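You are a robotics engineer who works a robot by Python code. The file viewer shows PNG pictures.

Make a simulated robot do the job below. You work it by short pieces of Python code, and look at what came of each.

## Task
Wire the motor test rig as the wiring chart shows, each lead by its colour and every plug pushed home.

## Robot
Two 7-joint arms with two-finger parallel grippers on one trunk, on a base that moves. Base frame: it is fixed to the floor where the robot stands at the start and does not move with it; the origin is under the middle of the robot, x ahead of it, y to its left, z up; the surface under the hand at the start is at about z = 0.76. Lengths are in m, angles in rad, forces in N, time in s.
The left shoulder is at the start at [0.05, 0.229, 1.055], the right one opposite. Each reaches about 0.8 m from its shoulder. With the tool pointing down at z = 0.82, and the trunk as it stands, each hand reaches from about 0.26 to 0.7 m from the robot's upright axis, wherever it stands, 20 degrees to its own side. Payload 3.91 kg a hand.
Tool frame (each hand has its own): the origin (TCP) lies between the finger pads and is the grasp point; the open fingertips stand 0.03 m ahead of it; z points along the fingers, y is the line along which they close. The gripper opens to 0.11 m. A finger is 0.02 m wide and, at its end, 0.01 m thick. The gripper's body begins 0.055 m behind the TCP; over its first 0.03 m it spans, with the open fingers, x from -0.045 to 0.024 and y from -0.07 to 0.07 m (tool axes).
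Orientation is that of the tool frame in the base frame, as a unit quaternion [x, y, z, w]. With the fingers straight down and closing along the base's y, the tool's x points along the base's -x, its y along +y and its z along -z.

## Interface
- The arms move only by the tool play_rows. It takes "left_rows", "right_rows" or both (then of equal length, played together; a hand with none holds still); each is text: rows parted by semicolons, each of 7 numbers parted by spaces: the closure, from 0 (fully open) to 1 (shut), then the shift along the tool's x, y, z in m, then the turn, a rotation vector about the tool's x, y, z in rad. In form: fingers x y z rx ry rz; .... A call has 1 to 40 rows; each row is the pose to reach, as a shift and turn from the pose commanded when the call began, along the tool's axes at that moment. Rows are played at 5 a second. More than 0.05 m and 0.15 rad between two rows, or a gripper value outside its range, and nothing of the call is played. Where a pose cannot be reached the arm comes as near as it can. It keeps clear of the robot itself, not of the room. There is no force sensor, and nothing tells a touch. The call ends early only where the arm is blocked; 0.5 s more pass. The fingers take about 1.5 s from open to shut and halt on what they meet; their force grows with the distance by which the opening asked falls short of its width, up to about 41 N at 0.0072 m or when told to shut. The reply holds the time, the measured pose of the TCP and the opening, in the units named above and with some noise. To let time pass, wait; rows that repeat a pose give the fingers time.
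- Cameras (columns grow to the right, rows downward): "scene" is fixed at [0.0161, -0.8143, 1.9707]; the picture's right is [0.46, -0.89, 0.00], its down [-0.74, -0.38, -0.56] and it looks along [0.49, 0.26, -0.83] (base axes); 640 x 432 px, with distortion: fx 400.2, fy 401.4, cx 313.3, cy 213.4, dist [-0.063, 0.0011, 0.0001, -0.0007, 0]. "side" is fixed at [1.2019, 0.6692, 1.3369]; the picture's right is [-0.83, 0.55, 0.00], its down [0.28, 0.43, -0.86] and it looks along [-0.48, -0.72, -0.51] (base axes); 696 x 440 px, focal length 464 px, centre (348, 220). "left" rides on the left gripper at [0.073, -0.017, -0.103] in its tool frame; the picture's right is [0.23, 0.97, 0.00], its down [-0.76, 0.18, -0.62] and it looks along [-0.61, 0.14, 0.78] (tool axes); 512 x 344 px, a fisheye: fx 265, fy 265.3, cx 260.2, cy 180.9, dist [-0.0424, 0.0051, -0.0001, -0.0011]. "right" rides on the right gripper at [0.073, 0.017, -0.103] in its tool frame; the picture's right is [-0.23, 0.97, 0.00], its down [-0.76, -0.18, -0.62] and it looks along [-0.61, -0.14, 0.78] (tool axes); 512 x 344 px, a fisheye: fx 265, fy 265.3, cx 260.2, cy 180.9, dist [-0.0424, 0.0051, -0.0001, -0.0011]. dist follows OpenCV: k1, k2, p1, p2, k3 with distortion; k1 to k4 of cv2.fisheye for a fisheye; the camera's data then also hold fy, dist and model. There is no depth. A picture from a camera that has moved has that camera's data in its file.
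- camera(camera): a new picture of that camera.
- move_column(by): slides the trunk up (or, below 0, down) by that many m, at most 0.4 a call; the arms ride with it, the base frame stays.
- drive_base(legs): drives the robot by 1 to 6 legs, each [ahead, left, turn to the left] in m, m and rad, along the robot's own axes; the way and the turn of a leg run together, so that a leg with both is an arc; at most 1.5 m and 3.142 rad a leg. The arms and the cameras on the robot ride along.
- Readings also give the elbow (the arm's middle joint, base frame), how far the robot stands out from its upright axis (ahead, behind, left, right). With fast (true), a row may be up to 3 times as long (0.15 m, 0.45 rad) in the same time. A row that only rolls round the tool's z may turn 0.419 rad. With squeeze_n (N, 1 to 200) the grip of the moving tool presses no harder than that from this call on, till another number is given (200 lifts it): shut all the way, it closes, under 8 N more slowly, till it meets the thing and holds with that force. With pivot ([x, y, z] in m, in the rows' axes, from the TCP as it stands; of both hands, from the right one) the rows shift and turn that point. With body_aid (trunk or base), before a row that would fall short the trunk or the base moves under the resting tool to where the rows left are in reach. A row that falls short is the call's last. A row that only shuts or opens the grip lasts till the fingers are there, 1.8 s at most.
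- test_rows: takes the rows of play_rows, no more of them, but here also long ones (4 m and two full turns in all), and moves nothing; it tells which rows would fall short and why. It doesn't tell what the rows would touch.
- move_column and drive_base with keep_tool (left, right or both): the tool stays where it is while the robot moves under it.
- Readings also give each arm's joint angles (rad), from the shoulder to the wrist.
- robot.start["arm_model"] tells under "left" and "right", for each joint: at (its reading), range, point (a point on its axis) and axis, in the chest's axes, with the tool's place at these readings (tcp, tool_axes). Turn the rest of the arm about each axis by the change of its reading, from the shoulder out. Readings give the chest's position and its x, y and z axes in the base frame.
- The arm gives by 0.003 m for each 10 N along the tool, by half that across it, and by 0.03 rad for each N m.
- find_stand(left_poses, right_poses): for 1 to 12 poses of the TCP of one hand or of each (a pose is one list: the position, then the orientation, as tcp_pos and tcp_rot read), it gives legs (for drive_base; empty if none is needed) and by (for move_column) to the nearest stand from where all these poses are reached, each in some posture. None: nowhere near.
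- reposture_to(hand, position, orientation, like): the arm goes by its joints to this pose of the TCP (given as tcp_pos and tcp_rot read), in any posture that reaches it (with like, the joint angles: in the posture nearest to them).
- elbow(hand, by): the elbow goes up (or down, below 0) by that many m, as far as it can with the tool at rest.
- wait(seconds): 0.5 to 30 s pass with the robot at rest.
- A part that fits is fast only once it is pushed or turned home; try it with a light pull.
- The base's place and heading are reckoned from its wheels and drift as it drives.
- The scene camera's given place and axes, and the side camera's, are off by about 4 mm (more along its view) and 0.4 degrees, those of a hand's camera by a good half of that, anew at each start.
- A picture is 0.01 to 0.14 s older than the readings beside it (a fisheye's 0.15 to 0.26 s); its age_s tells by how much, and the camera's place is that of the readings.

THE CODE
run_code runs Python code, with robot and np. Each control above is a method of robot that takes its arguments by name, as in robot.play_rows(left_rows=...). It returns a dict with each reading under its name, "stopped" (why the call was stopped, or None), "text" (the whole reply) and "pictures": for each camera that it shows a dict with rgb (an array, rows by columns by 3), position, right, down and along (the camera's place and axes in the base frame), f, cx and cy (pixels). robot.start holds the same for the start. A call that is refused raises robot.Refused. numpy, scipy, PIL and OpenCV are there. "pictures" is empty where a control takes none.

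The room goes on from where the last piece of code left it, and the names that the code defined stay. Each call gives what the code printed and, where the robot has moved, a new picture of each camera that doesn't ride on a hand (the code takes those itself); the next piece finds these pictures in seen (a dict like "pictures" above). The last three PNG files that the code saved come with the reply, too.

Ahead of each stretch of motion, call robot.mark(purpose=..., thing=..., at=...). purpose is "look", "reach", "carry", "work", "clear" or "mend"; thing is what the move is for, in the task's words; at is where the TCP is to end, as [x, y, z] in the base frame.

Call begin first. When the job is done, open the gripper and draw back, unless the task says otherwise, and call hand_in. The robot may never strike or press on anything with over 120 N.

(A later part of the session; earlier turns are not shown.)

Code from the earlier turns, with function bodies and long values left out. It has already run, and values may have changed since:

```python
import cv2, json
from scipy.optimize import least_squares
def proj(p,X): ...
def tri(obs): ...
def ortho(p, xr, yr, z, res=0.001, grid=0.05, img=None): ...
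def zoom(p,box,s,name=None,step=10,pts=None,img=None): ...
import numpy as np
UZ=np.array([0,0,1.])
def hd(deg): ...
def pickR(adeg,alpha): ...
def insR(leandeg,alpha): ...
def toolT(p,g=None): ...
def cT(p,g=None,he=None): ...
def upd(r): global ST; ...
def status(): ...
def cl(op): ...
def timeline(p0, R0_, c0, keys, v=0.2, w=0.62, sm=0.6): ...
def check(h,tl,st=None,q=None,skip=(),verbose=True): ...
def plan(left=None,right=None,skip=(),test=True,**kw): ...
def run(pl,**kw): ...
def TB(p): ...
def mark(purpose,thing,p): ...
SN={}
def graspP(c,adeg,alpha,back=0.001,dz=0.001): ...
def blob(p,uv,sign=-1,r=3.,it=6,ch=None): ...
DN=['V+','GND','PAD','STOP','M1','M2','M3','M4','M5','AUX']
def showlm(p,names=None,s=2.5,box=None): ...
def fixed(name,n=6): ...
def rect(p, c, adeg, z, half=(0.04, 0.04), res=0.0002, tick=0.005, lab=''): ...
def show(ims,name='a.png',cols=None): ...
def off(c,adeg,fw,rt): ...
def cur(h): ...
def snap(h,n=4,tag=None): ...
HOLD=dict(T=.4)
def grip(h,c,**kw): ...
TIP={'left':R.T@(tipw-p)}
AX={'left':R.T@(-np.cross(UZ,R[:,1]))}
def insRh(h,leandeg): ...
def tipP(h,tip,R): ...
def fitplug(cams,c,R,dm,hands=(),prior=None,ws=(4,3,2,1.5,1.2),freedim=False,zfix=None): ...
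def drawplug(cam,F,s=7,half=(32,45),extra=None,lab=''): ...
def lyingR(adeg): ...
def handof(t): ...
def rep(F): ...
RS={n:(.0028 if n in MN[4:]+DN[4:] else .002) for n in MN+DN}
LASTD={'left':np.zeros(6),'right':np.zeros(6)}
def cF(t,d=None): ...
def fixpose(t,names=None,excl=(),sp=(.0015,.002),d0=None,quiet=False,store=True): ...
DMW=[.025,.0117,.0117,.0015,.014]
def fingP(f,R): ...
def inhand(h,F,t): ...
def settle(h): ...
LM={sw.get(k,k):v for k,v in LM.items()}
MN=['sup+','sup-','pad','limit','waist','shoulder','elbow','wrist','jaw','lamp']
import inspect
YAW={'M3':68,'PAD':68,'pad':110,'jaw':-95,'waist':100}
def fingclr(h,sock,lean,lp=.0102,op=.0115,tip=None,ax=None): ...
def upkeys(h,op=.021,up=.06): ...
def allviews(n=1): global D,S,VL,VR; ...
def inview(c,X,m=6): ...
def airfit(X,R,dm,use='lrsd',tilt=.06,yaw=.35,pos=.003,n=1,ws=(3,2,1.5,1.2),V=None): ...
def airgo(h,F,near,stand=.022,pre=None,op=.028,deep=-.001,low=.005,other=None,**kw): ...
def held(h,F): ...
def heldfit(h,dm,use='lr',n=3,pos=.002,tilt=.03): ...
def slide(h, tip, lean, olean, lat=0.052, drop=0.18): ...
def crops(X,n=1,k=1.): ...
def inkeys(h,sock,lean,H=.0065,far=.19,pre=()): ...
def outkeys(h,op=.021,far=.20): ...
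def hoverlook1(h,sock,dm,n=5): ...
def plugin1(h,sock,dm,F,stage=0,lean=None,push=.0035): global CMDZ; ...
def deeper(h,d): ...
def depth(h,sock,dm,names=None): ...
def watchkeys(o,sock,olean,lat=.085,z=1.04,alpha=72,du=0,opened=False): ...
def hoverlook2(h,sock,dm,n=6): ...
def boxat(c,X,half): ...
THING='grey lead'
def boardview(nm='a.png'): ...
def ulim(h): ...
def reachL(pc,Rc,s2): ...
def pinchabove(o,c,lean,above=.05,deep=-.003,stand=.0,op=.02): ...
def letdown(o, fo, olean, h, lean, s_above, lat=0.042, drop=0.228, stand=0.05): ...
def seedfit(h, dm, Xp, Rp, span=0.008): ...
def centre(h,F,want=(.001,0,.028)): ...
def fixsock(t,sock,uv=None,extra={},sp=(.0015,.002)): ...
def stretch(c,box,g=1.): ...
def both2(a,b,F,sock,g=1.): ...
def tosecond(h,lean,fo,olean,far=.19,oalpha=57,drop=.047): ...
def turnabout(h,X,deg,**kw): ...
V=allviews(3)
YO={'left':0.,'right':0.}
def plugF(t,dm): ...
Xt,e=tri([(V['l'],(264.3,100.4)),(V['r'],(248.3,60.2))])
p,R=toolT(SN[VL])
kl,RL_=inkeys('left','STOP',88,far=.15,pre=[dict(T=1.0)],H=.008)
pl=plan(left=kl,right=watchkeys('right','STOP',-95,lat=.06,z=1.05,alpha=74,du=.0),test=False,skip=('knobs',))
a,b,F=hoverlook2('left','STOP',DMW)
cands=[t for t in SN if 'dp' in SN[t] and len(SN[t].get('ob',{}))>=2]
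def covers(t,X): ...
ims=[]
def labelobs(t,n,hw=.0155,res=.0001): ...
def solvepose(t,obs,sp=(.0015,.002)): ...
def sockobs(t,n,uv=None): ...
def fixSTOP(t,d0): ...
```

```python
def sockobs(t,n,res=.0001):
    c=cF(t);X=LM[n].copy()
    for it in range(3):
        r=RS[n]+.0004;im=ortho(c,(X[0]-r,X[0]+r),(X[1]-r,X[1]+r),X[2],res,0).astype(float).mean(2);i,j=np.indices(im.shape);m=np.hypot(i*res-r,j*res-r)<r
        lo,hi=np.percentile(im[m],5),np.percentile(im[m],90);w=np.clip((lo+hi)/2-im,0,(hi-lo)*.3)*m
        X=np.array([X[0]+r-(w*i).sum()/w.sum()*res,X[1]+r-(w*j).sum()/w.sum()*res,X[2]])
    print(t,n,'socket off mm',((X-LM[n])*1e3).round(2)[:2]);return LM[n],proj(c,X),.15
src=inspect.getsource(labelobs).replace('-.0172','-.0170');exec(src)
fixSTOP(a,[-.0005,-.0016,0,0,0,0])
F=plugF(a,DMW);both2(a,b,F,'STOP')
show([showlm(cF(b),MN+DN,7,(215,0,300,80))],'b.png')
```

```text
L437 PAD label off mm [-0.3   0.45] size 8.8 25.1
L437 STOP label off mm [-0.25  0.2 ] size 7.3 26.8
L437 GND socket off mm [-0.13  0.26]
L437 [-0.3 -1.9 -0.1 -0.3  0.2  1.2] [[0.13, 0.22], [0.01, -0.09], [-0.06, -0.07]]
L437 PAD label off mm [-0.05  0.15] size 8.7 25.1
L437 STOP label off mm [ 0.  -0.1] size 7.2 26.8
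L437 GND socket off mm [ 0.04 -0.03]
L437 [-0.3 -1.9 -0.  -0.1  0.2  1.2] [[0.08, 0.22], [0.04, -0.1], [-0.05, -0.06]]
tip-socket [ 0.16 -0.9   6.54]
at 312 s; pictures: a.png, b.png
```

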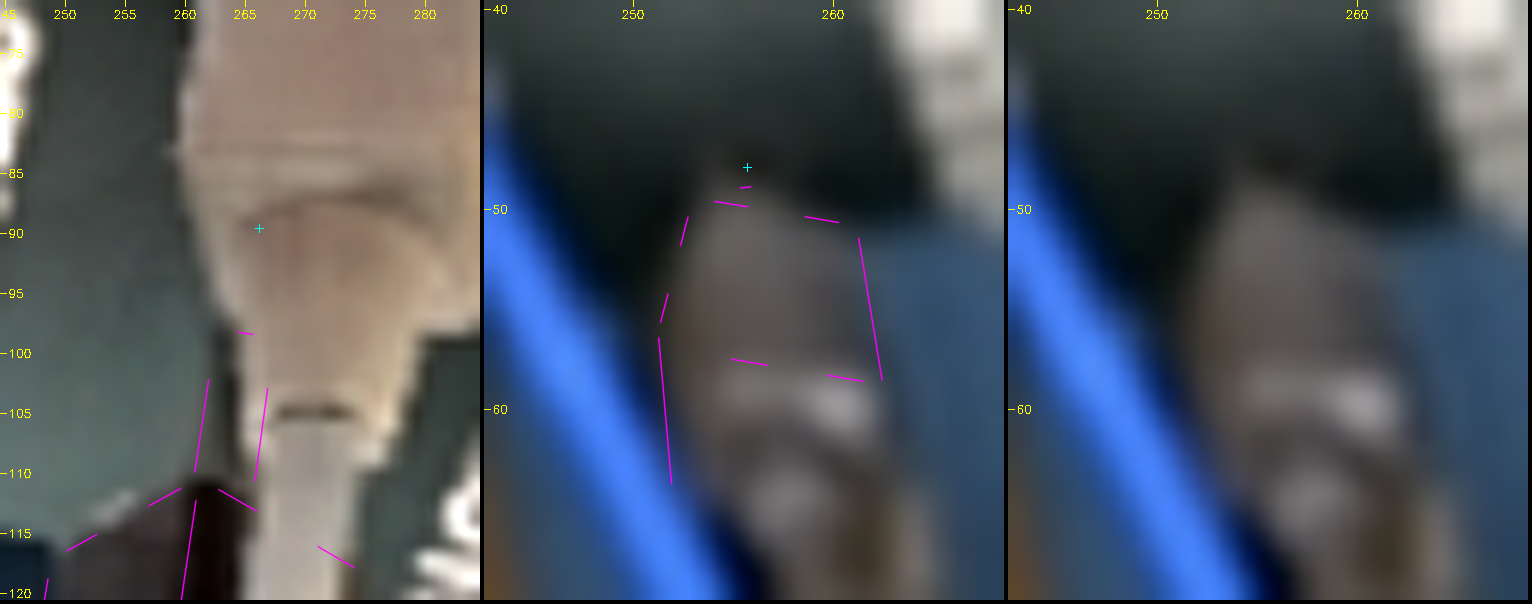

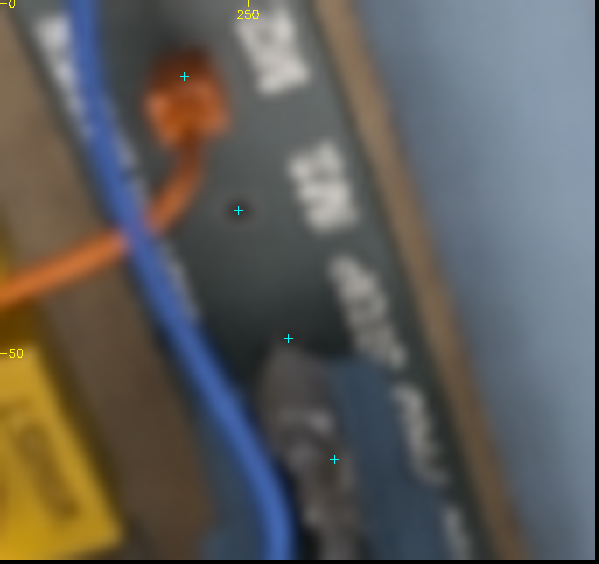

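```python
src=inspect.getsource(plugin1).replace("def plugin1(h,sock,dm,F,stage=0,lean=None,push=.0035):","def plugin1(h,sock,dm,F,stage=0,fix=None,push=.0035):").replace("fixpose(a,excl=[sock]);","(fix(a) if fix else fixpose(a,excl=[sock]));")
open('lib7.py','w').write(src);exec(compile(src,'lib7.py','exec'))
import io,contextlib
def labfix(labels,socks):
    def fx(t):
        SN[t]['dp']=LASTD[SN[t]['h']].copy()
        for it in range(2):
            with contextlib.redirect_stdout(io.StringIO()) as o:
                obs=[(*labelobs(t,n),.2) for n in labels]+[sockobs(t,n) for n in socks if inview(cF(t),LM[n],7)];solvepose(t,obs)
        print(o.getvalue().strip().replace('\n',' | '))
    return fx
a,F,ok=plugin1('left','STOP',DMW,F,fix=labfix(['PAD','STOP'],['GND']))
```

```text
left moved [ 0.5  1.2 -9.5] asked [ -0.2   0.9 -12. ] op 0.0152 t 313.7
L438 PAD label off mm [-0.25  0.3 ] size 8.7 24.8 | L438 STOP label off mm [-0.1  -0.05] size 7.4 26.5 | L438 GND socket off mm [ 0.21 -0.08] | L438 [-1.  -2.7 -1.1 -1.8  0.9  5.5] [[0.44, 0.48], [0.12, 0.01], [-0.24, -0.24]]
entered tip-socket mm [-0.06 -0.78 -4.  ] ax [-0.004 -0.003 -1.   ]
left moved [ 0.5 -0.4 -9.1] asked [  0.    0.4 -13.5] op 0.0152 t 315.0
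L439 PAD label off mm [ 0.1  -0.25] size 8.8 24.7 | L439 STOP label off mm [-1.3   0.95] size 11.0 22.9 | L439 GND socket off mm [-0.13 -0.12] | L439 [-0.5 -1.8 -1.2 -5.1  0.9 17.9] [[-0.55, -0.47], [1.79, 1.12], [-0.41, -0.23]]
home tip-socket mm [  0.91  -0.45 -13.1 ] ax [-0.008 -0.008 -1.   ]
left moved [-0.1 -0.2  0.1] asked [0.  0.  7.6] op 0.0152 t 316.7
L440 PAD label off mm [ 0.3 -0.3] size 8.8 24.6 | L440 STOP label off mm [-1.2   0.95] size 11.2 23.1 | L440 GND socket off mm [ 0.24 -0.08] | L440 [-0.6 -2.  -1.4 -5.9  1.1 19.9] [[-0.51, -0.49], [1.91, 1.25], [-0.48, -0.28]]
pulled tip-socket mm [  0.84  -0.64 -13.26] ax [-0.006 -0.004 -1.   ]
HOLDS
at 317 s; pictures: scene, side, a.png
```

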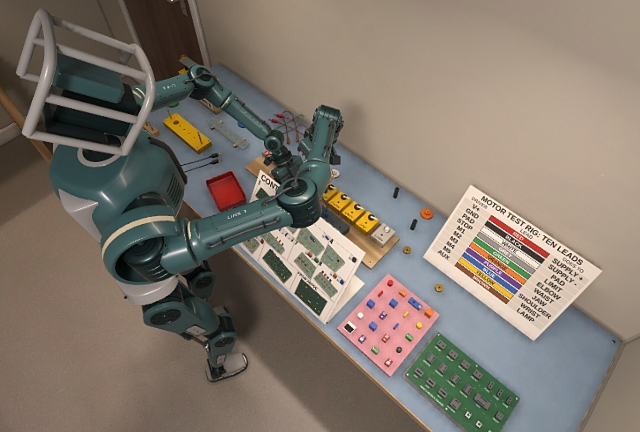

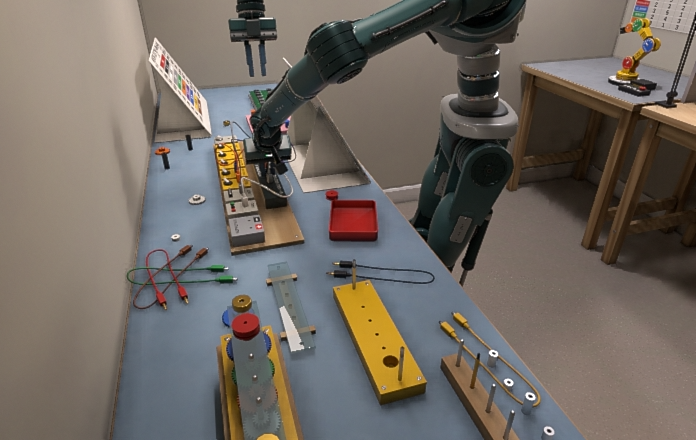

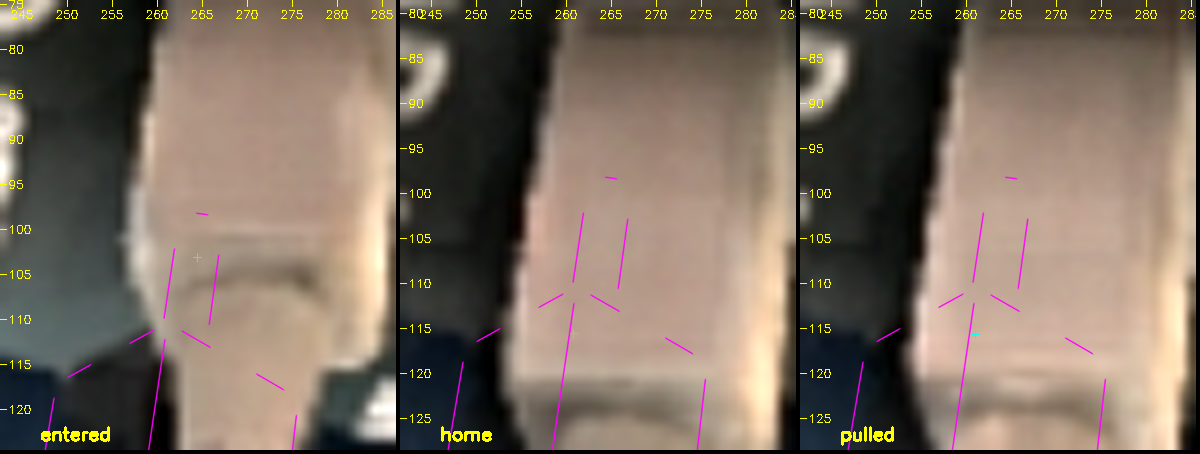

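```python
LASTD['left']=np.array([-.0005,-.0015,0,0,0,.001])
for t in('L439','L440'):
    labfix(['PAD'],['GND'])(t);F=plugF(t,DMW);print(((F['tip']-LM['STOP'])*1e3).round(2))
snap('right',8,'R56');fixpose('R56');D=fixed('side',8)
bx=boxat(cF('R56'),F['c']+F['ax']*.006,(13,15));cb=stretch(cF('R56'),bx,.7)
show([drawplug(cb,F,20,(13,15),extra=LM['STOP']),zoom(cb,bx,20,None,10),zoom(D,(225,120,310,215),6,None,20)])
```

```text
L439 PAD label off mm [-0.45  0.45] size 8.7 24.3 | L439 GND socket off mm [-0.43 -0.14] | L439 [-1.3 -2.2 -1.7 -1.7  0.8  4.2] [[0.45, 0.4], [-0.2, -0.19]]
[ -0.09  -0.66 -13.61]
L440 PAD label off mm [-0.3  0.2] size 8.8 24.4 | L440 GND socket off mm [ 0.37 -0.07] | L440 [-1.5 -2.8 -2.4 -2.5  1.2  6. ] [[0.63, 0.58], [-0.28, -0.28]]
[ -0.29  -1.28 -14.26]
R56 fix [-0.9 -1.4 -0.6 -0.7  0.5  0. ] {'M1': 0.11}
at 317 s; pictures: a.png
```

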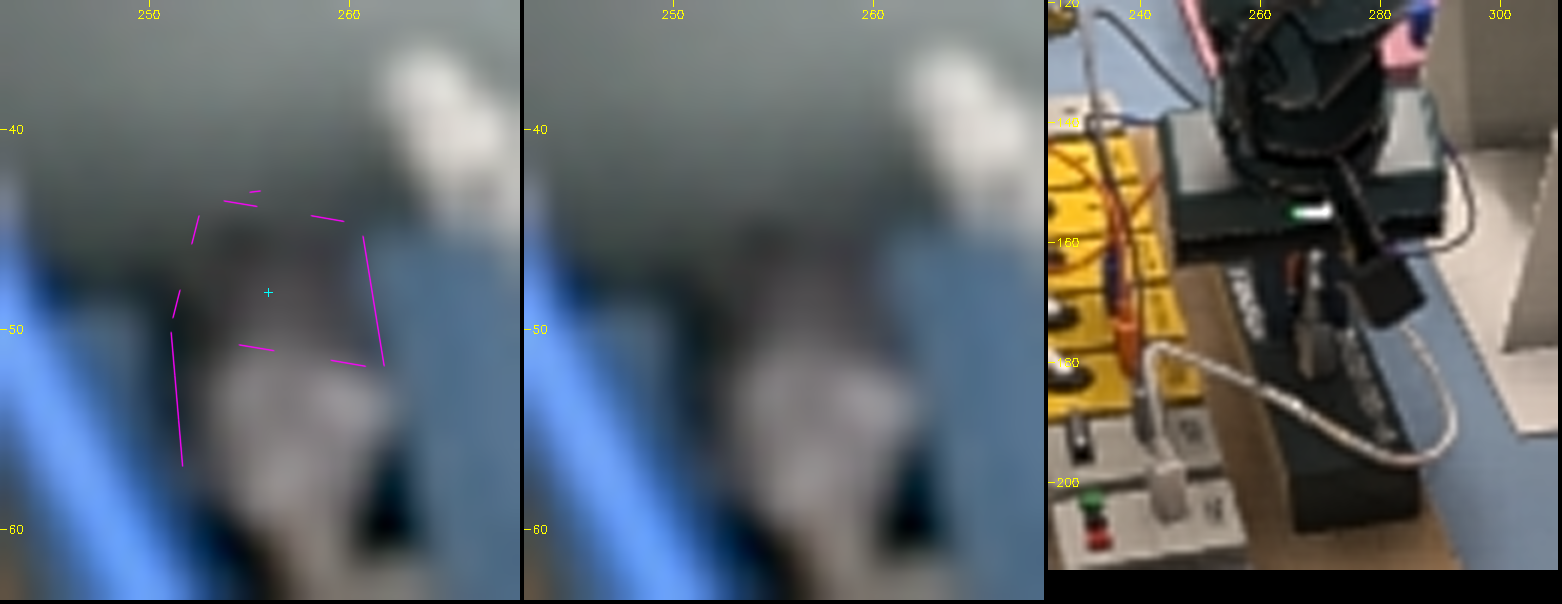

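```python
THING='black lead';YO['left']=0;YAW['STOP']=59;LASTD['left']=np.zeros(6);S=fixed('scene',8)
pK=np.array([.738,.232]);AK=-22
show([rect(D,pK,AK,.766,(.06,.06),.0002),rect(S,pK,AK,.766,(.06,.06),.0002),rect(cT('R56'),pK,AK,.766,(.06,.06),.0002)])
pc,Rc=graspP(pK,AK,56,back=.002)
kl=outkeys('left',op=.024,far=.19)+[dict(p=fingP([.77,.13,.97],pickR(35,5)),R=pickR(35,5),c=cl(.026),v=.16),dict(p=pc+UZ*.05-hd(AK)*.01,R=Rc,v=.14),HOLD]
pl=plan(left=kl,test=True,skip=('knobs',),sm=.8)
check('left',timeline(*pl['left']['tl'][-1],[dict(p=pc)]),q=pl['left']['ck']['Q'][-1],skip=('table',));
```

```text
left rows 39 err 0.0002 arm 0.092 sign row 2 hand 0.024 driver row 3 margin 0.04 j3 qend [ 1.03  1.38 -2.53  1.92 -1.14 -1.03 -0.54]
arms apart 0.142 row 10; tips 0.177..0.513 end 0.513
test: every row is in reach
left rows 5 err 0.0002 arm 0.079 table row 3 hand 0.024 tray row 4 margin 0.04 j3 qend [ 0.91  1.17 -2.51  1.72 -1.07 -1.12 -0.42]
at 317 s; pictures: scene, side, a.png
```

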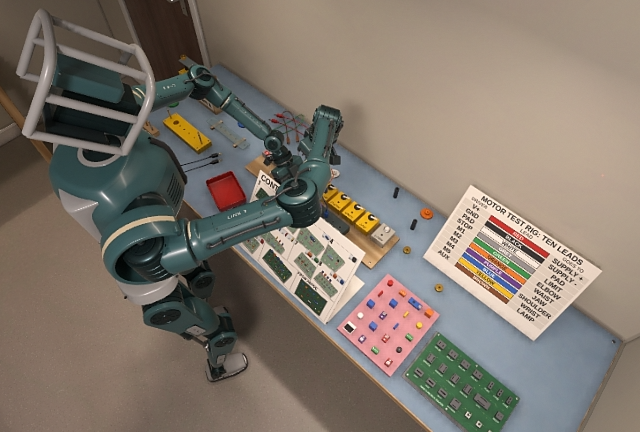

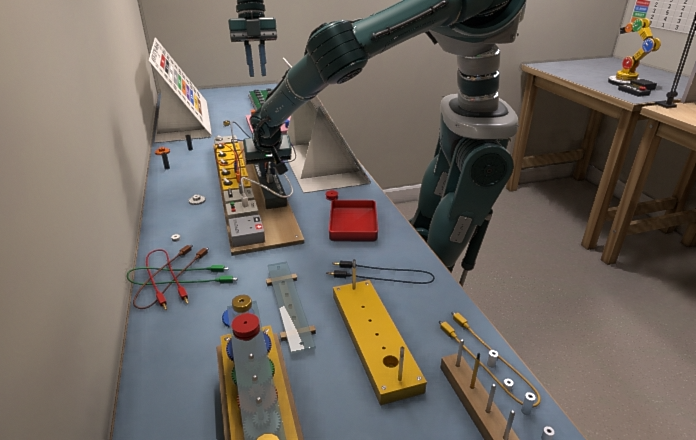

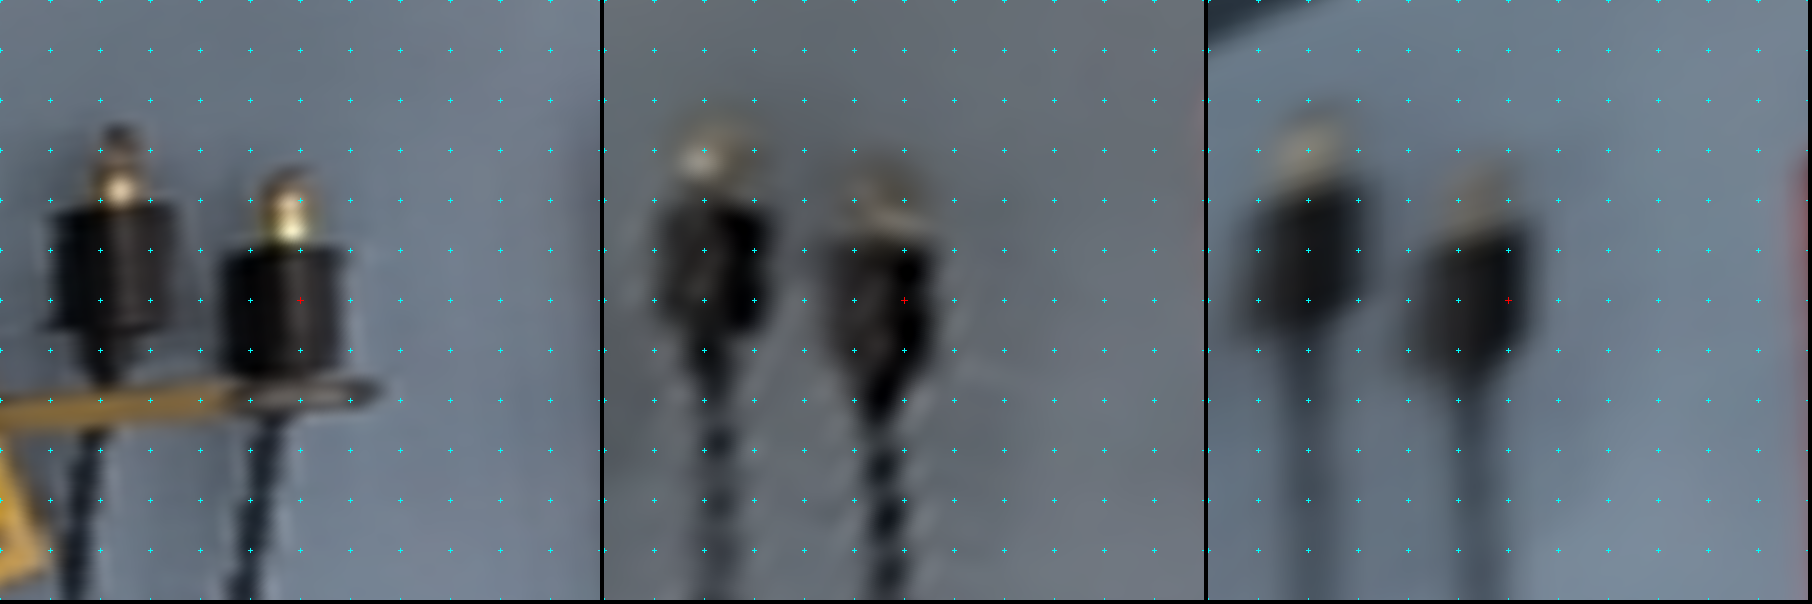

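```python
pK=off(pK,AK,-2,-4.5);AK=-23;pc,Rc=graspP(pK,AK,56,back=.002)
kl=outkeys('left',op=.024,far=.19)+[dict(p=fingP([.77,.13,.97],pickR(35,5)),R=pickR(35,5),c=cl(.026),v=.16),dict(p=pc+UZ*.04-hd(AK)*.008,R=Rc,v=.14),HOLD]
RRw=insR(-95,57);kr=[dict(T=2.5),dict(p=fingP([.82,-.12,1.11],RRw),R=RRw,c=cl(.034),v=.05)]
pl=plan(left=kl,right=kr,test=True,skip=('knobs',),sm=.8)
mark('reach',THING,pc);run(pl)
snap('left',5,'L57');S=fixed('scene',2);D=fixed('side',2)
DMK=[.025,.0117,.0117,.002,.015]
F=fitplug([cT('L57')],np.r_[pK,.766],lyingR(AK),DMK,[handof('L57')],prior=[.005,.005,.0003,.01,.2,.01],ws=(5,3,2,1.5));rep(F)
show([drawplug(cT('L57'),F,5,(60,55)),rect(cT('L57'),pK,AK,.766,(.05,.05),.0002)],'a.png');boardview('b.png');status()
```

```text
left rows 39 err 0.0002 arm 0.092 sign row 2 hand 0.024 driver row 3 margin 0.04 j3 qend [ 1.01  1.35 -2.53  1.87 -1.16 -1.03 -0.49]
right rows 39 err 0.0002 arm 0.199 sign row 0 hand 0.097 sign row 0 margin 0.57 j2 qend [ 1.67  0.17 -1.65  1.23  2.11 -1.15 -0.87]
arms apart 0.142 row 10; tips 0.177..0.481 end 0.481
test: every row is in reach
["left joints allow a turn about the tool's z of: [2.443, -3.491]", "right joints allow a turn about the tool's z of: [4.189, -2.094]"]
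left off target [-0.6 -0.2  0.2] mm [0.0017 0.0016 0.0031] q [ 0.68  1.4  -2.15  1.86 -1.2  -0.96 -0.54] op 0.0264
right off target [-0.6  0.5 -0.7] mm [-0.0024 -0.0066 -0.0001] q [ 1.67  0.17 -1.66  1.24  2.11 -1.14 -0.87] op 0.0336
c [0.7391 0.2385 0.7659] tip [0.7642 0.2271 0.7658] ax [ 0.911 -0.412 -0.003] y [0.005 0.005 1.   ] sd [0.17 0.12 0.29] [0.009 0.007 0.008] dm [25.  11.7 11.7  2.  15. ] rms 0.16 n 14
t 325.2 stance [ 0.3216 -0.0543 -0.346   1.2734]
left p [0.7103 0.2482 0.8263] z [ 0.763 -0.321 -0.561] x [ 0.517 -0.218  0.828] op 0.0264 q [ 0.68  1.4  -2.15  1.86 -1.2  -0.96 -0.54] armclr 0.120 table
right p [ 0.818  -0.1358  1.1345] z [ 0.053  0.541 -0.84 ] x [-0.07  -0.837 -0.543] op 0.0336 q [ 1.67  0.17 -1.66  1.24  2.11 -1.14 -0.87] armclr 0.224 sign
at 325 s; pictures: scene, side, a.png, b.png
```

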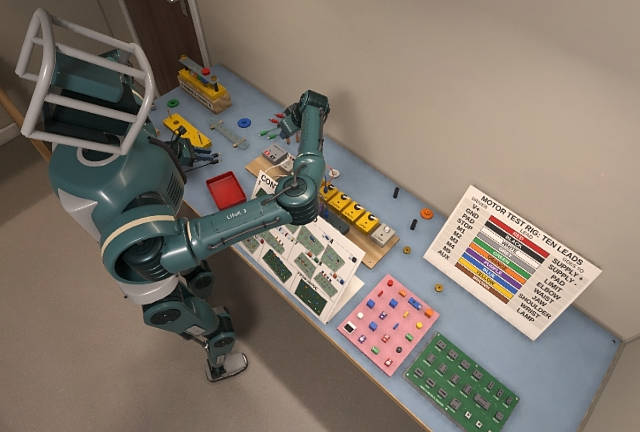

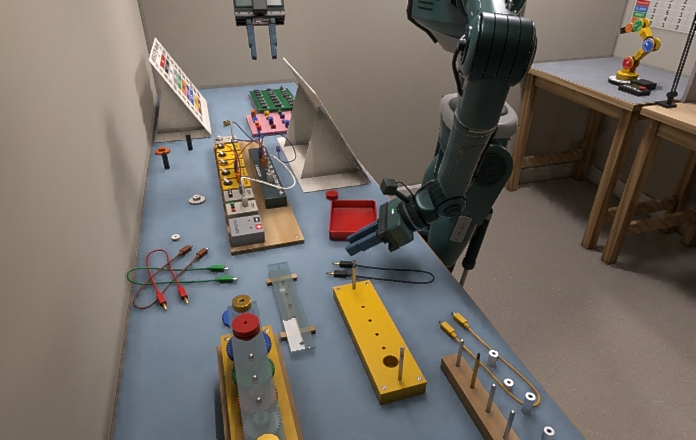

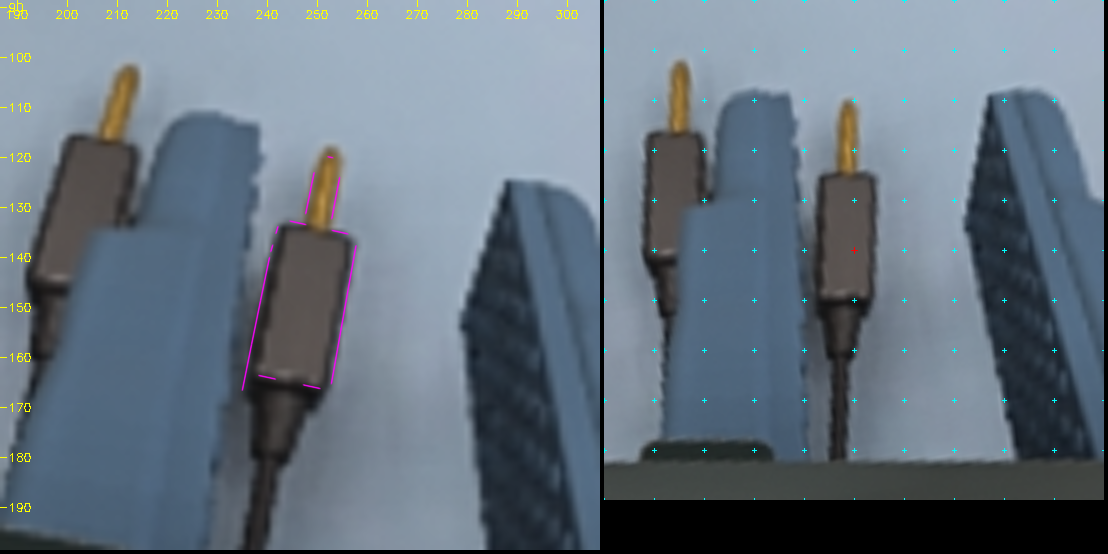

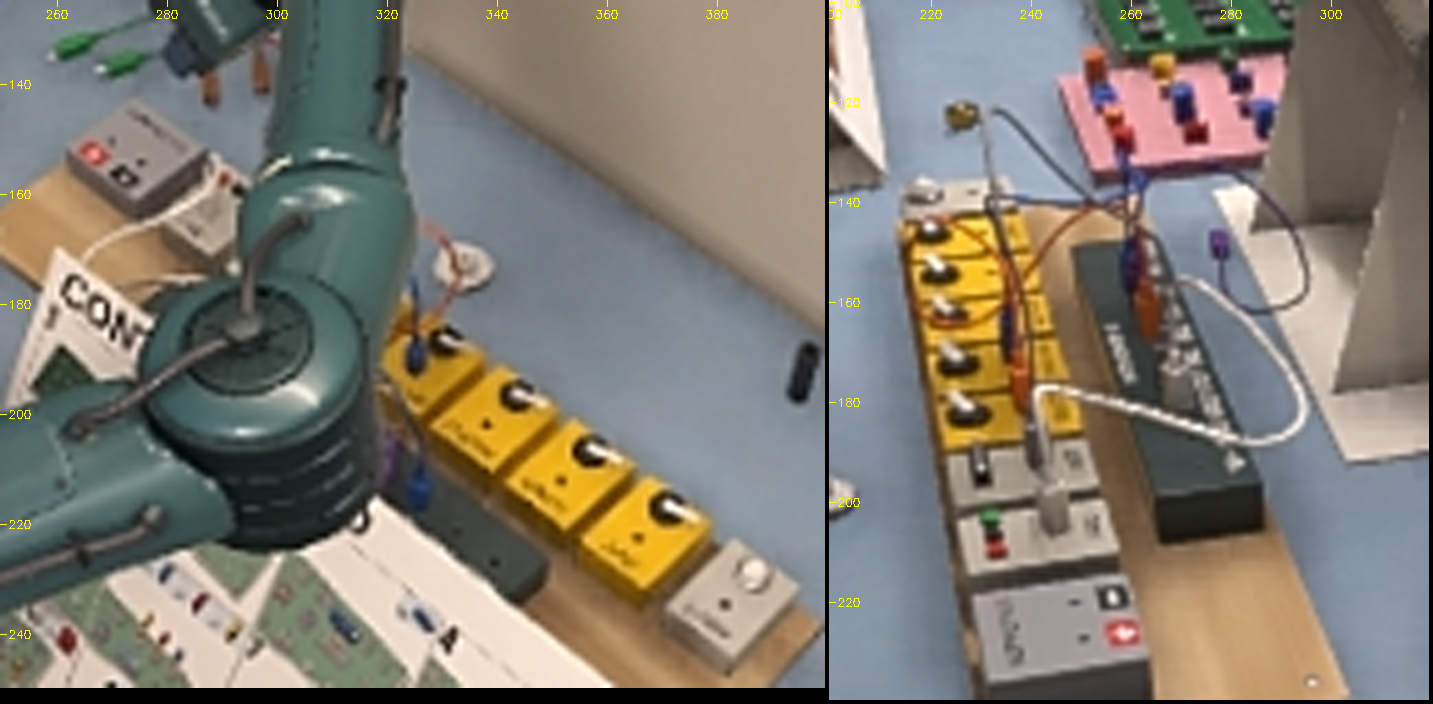

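```python
DMK=[.025,.0117,.0117,.0019,.0153]
AK=np.degrees(np.arctan2(F['ax'][1],F['ax'][0]));pK=F['c'][:2];pc,Rc=graspP(pK,AK,56,back=.0,dz=.0008)
pl=plan(left=[dict(p=pc+UZ*.012,R=Rc,v=.07,c=cl(.023)),dict(p=pc,v=.035),dict(T=.3)],test=False,skip=('table',));run(pl)
grip('left',1.0);snap('left',5,'L58');D=fixed('side',4)
F=fitplug([cT('L58')],F['c'],F['R'],DMK,[handof('L58')],prior=[.003,.003,.0003,.01,.1,.01],ws=(4,3,2,1.5));rep(F);inhand('left',F,'L58')
p,R=cur('left');print('corner',p+R@np.array([-.01,0,.03]))
show([drawplug(cT('L58'),F,6,(40,50)),drawplug(D,F,12,(30,25))],'a.png')
```

```text
left rows 9 err 0.0002 arm 0.079 table row 6 hand 0.021 ybase row 6 margin 0.42 j3 qend [ 0.64  1.26 -2.15  1.68 -1.22 -0.97 -0.44]
arms apart 0.389 row 6; tips 0.480..0.503 end 0.503
["left joints allow a turn about the tool's z of: [2.618, -3.491]"]
left off target [-0.3 -0.  -2.1] mm [-0.0042 -0.0066 -0.0024] q [ 0.63  1.26 -2.13  1.68 -1.23 -0.98 -0.44] op 0.0238
left opening 0.0106 t 327.9
c [0.7383 0.2398 0.7658] tip [0.7629 0.227  0.7656] ax [ 0.888 -0.459 -0.007] y [0.011 0.005 1.   ] sd [0.19 0.15 0.3 ] [0.009 0.007 0.01 ] dm [25.  11.7 11.7  1.9 15.3] rms 0.33 n 8
left TIP [0.0103 0.0003 0.0484] AX [0.546 0.051 0.836] centre [-0.0049 -0.0011  0.0251]
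corner [0.7389 0.2383 0.7589]
at 328 s; pictures: scene, side, a.png
```

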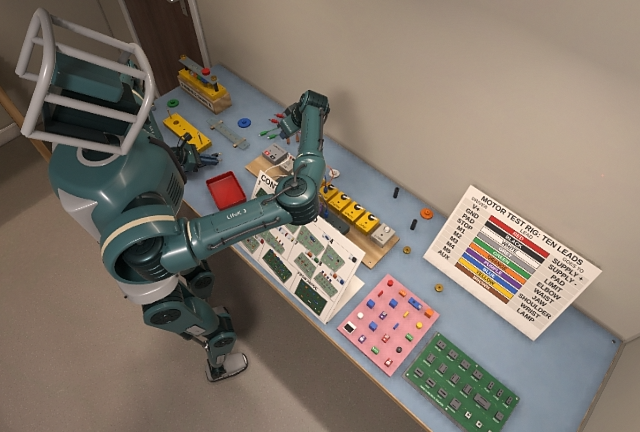

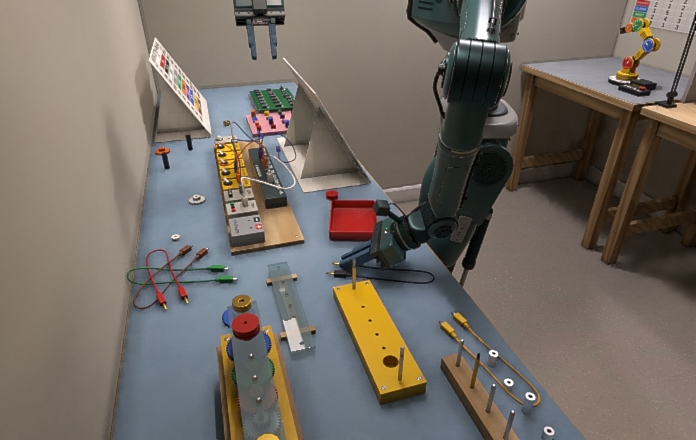

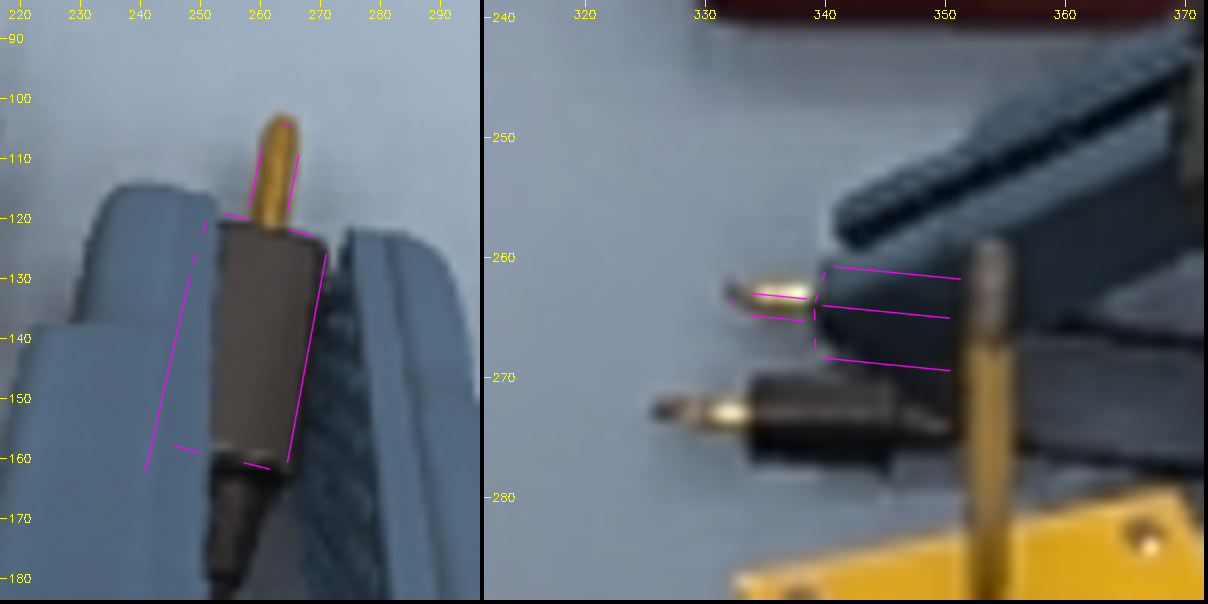

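```python
settle('left');AX['left']=np.array([.556,0,.831]);TIP['left']=np.array([.0098,0,.0495]);DMK[4]=.016
p,R=cur('left');RL_=insRh('left',90);tipL=np.array([.81,.06,1.23])
kl=[dict(p=p+UZ*.06,v=.1),dict(p=fingP([.745,.225,1.02],pickR(0,25)),R=pickR(0,25),v=.17),dict(p=fingP([.78,.15,1.19],pickR(55,-12)),R=pickR(55,-12),v=.16),dict(p=tipP('left',tipL,RL_),R=RL_,v=.11),HOLD]
kr=[dict(T=3.5),dict(p=fingP([.81,-.05,1.07],RRw),v=.06)]
pl=plan(left=kl,right=kr,test=True,skip=('table',),sm=1.0)
mark('carry',THING,tipP('left',tipL,RL_))
if max(pl[h]['ck']['err'] for h in pl)<.002:
    run(pl);upd(robot.wait(seconds=1.0))
    V=crops(tipL+[0,-.04,-.23],k=1.4)
```

```text
left rows 32 err 0.0110 arm 0.076 table row 0 hand 0.020 ybase row 0 margin 0.04 j6 qend [ 1.32  1.22 -0.71  1.85  1.99 -1.68 -0.49]
right rows 32 err 0.0002 arm 0.184 sign row 28 hand 0.093 sign row 29 margin 0.43 j2 qend [ 1.62  0.02 -1.71  1.23  2.05 -1.01 -0.77]
arms apart 0.164 row 29; tips 0.217..0.504 end 0.217
test: every row is in reach
at 328 s; pictures: scene, side
```

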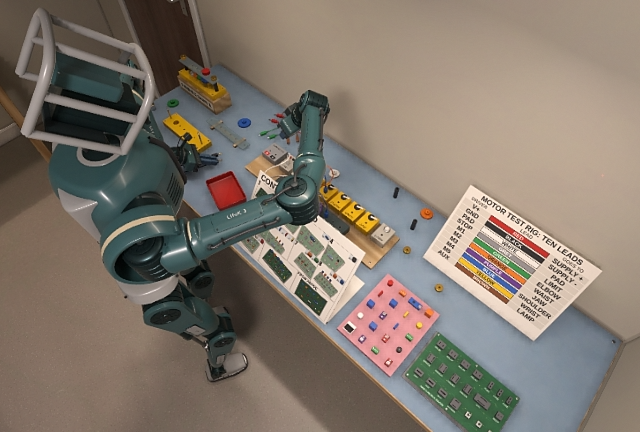

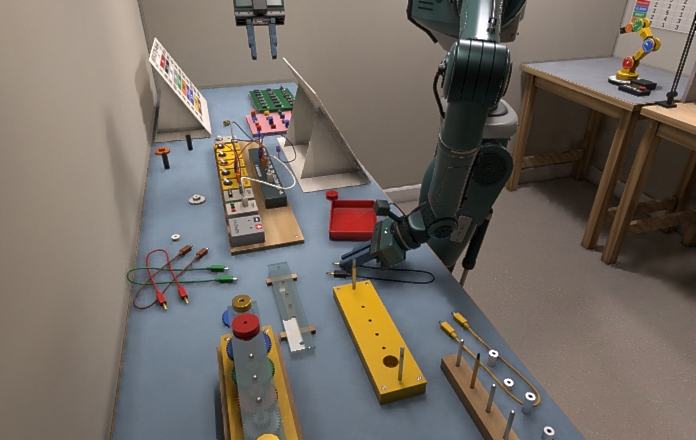

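```python
kl=[dict(p=p+UZ*.05,v=.1),dict(p=fingP([.77,.225,.91],pickR(10,20)),R=pickR(10,20),v=.17),dict(p=fingP([.82,.21,1.02],pickR(55,-12)),R=pickR(55,-12),v=.16),dict(p=tipP('left',[.825,.17,1.11],insRh('left',85)),R=insRh('left',85),v=.13),dict(p=tipP('left',tipL,RL_),R=RL_,v=.12),HOLD]
pl=plan(left=kl,right=kr,test=True,skip=('table',),sm=1.0)
if max(pl[h]['ck']['err'] for h in pl)<.002:
    run(pl);upd(robot.wait(seconds=1.0))
    V=crops(tipL+[0,-.04,-.23],k=1.4)
```

```text
left rows 37 err 0.0001 arm 0.076 table row 0 hand 0.020 ybase row 0 margin 0.27 j4 qend [ 1.67  1.3  -1.15  1.85  2.08 -1.56 -0.55]
right rows 37 err 0.0002 arm 0.184 sign row 28 hand 0.093 sign row 29 margin 0.43 j2 qend [ 1.62  0.02 -1.71  1.23  2.05 -1.01 -0.77]
arms apart 0.164 row 34; tips 0.210..0.504 end 0.217
test: every row is in reach
["left joints allow a turn about the tool's z of: [2.443, -3.491]", "right joints allow a turn about the tool's z of: [4.014, -2.269]"]
left off target [1.8 0.5 1.1] mm [ 0.0012  0.0062 -0.0015] q [ 1.67  1.29 -1.15  1.83  2.09 -1.57 -0.55] op 0.0106
right off target [-0.8  0.2  0.1] mm [-0.0004  0.0003  0.0003] q [ 1.61  0.03 -1.69  1.23  2.02 -1.02 -0.76] op 0.0336
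at 337 s; pictures: scene, side, a.png
```

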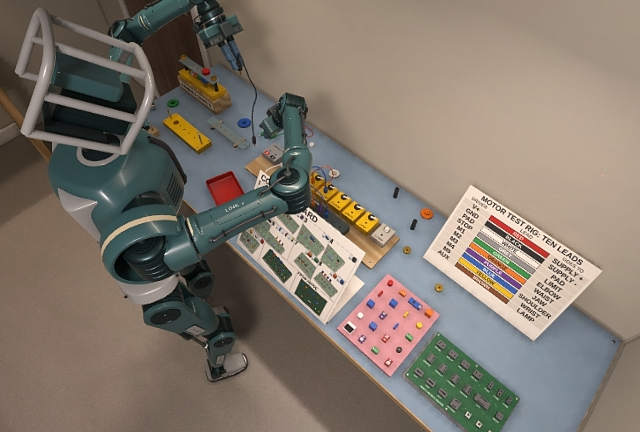

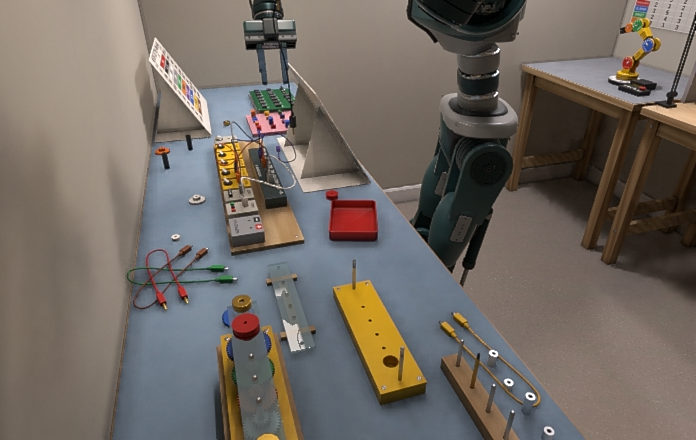

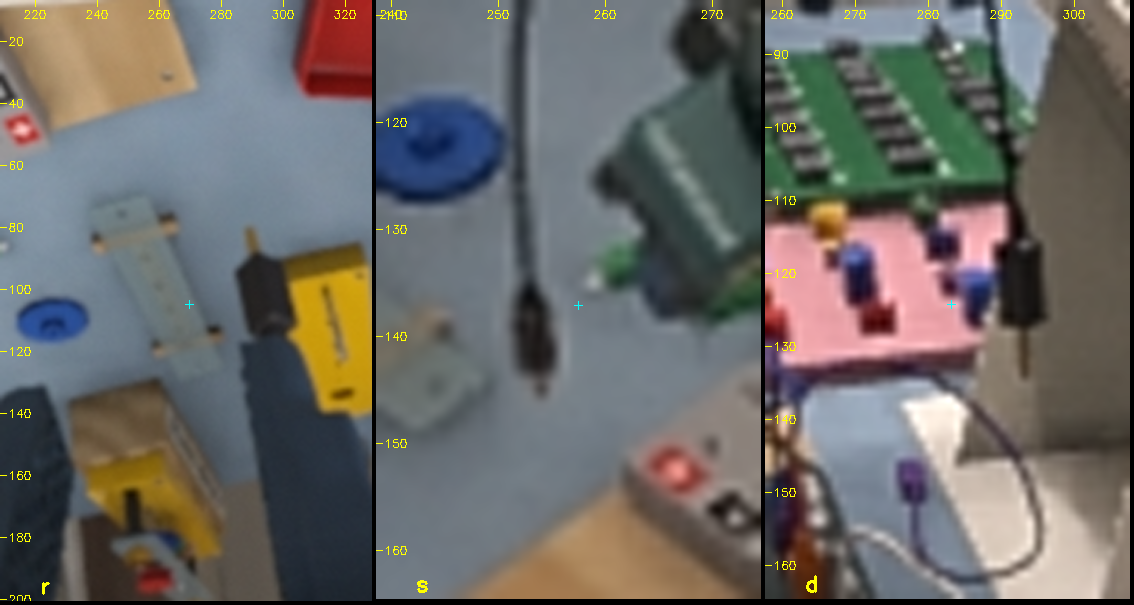

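```python
X,e=tri([(V['r'],(293.3,101.5)),(V['s'],(253.4,139.8)),(V['d'],(292.8,121.3))]);print(X,e)
pinchabove('right',X,-95,above=.05,deep=-.003,stand=.03,op=.024)
V=crops(X+UZ*.02)
```

```text
[0.7886 0.0174 1.0041] [array([-0.71, -0.28]), array([-0.35,  0.14]), array([-0.29, -0.24])]
right rows 9 err 0.0002 arm 0.162 sign row 4 hand 0.078 sign row 4 margin 0.28 j2 qend [ 1.59 -0.12 -1.72  1.21  1.98 -0.94 -0.63]
arms apart 0.118 row 7; tips 0.206..0.217 end 0.206
["right joints allow a turn about the tool's z of: [4.014, -2.443]"]
right off target [ 1.9 -0.7  0.8] mm [0.0014 0.001  0.0001] q [ 1.59 -0.12 -1.72  1.21  1.97 -0.95 -0.63] op 0.0243
right opening 0.002 t 340.7
at 341 s; pictures: scene, side, a.png
```

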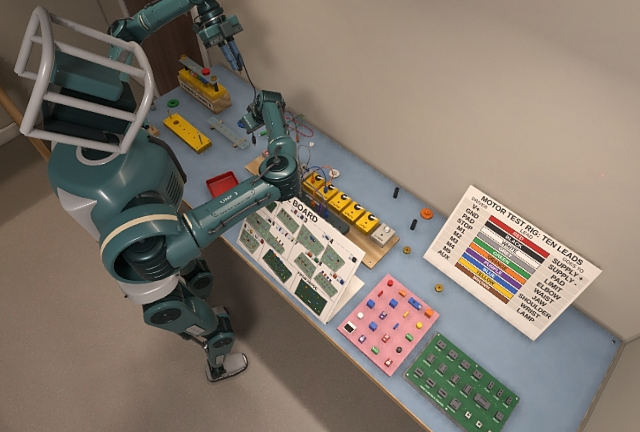

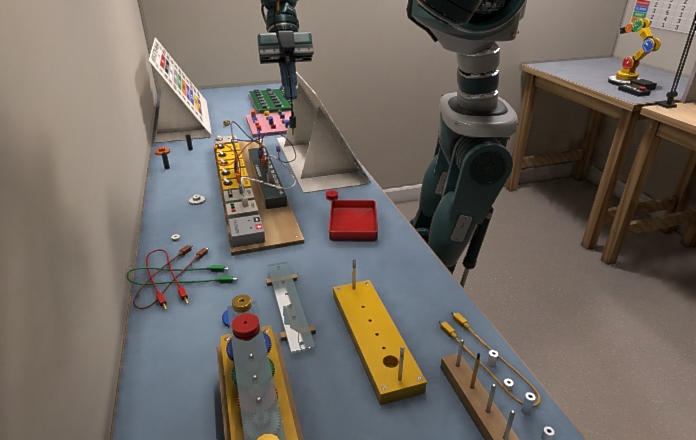

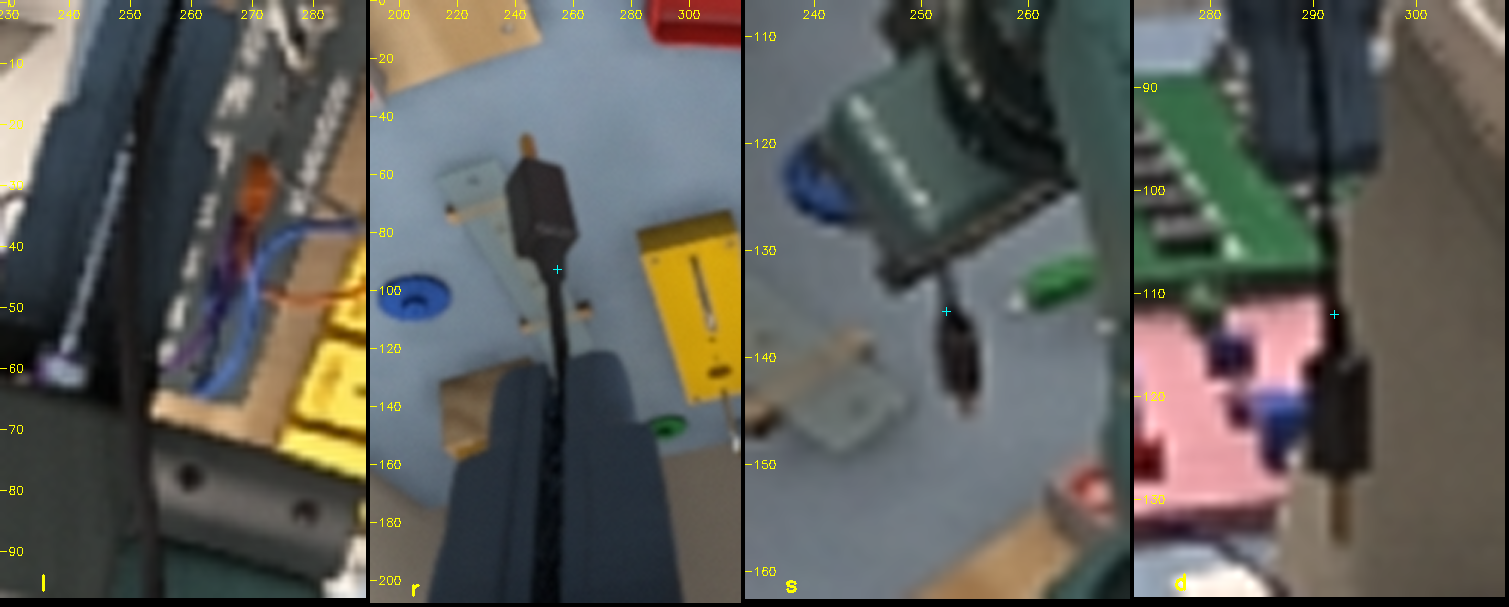

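```python
Ro=insR(-95,70);RL_=insRh('left',98)
kl,RL_=inkeys('left','GND',98,far=.17,H=.008,pre=[dict(p=tipP('left',[.82,.06,1.10],RL_),R=RL_,v=.14)])
kr=[dict(p=fingP([.835,-.10,1.075],Ro),R=Ro,v=.08),dict(T=1.),dict(p=fingP([.85,-.135,1.045],Ro),v=.04)]
pl=plan(left=kl,right=kr,test=True,skip=('knobs',))
assert min(pl[h]['ck']['arm'] for h in pl)>.04 and max(pl[h]['ck']['err'] for h in pl)<.002
mark('carry',THING,tipP('left',LM['GND'],RL_));run(pl)
a,b,F=hoverlook2('left','GND',DMK)
```

```text
left rows 25 err 0.0001 arm 0.125 sign row 21 hand 0.042 driver row 22 margin 0.45 j6 qend [ 1.    0.81 -1.61  1.54  1.42 -0.56 -0.43]
right rows 25 err 0.0003 arm 0.164 sign row 0 hand 0.080 sign row 0 margin 0.28 j2 qend [ 1.62 -0.01 -1.76  0.97  2.   -1.22 -0.92]
arms apart 0.101 row 3; tips 0.125..0.222 end 0.222
test: every row is in reach
["left joints allow a turn about the tool's z of: [2.618, -3.491]", "right joints allow a turn about the tool's z of: [4.189, -2.094]"]
left off target [ 0.3 -0.3  1.7] mm [ 0.0003 -0.0014  0.0018] q [ 1.    0.81 -1.6   1.54  1.42 -0.56 -0.43] op 0.0106
right off target [-1.1  1.2  0.6] mm [-0.0003  0.0018  0.    ] q [ 1.61 -0.01 -1.74  0.98  1.98 -1.23 -0.92] op 0.002
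L443 fix [-0.1 -0.3  0.3 -0.   0.   0. ] {'V+': 0.0}
L443 socket seen - marked px [-1.12  0.76] pk 28 at [265.  92.]
R443 fix [ 0.9 -0.7 -0.3 -0.4 -0.4 -0.1] {'V+': 0.12}
R443 socket seen - marked px [4.17 1.81] pk 12 at [267.  27.]
tip-socket mm [ 0.3  -0.59 10.01] ax [ 0.001  0.    -1.   ] arm clr [0.125, 0.194]
at 346 s; pictures: scene, side, a.png, b.png
```

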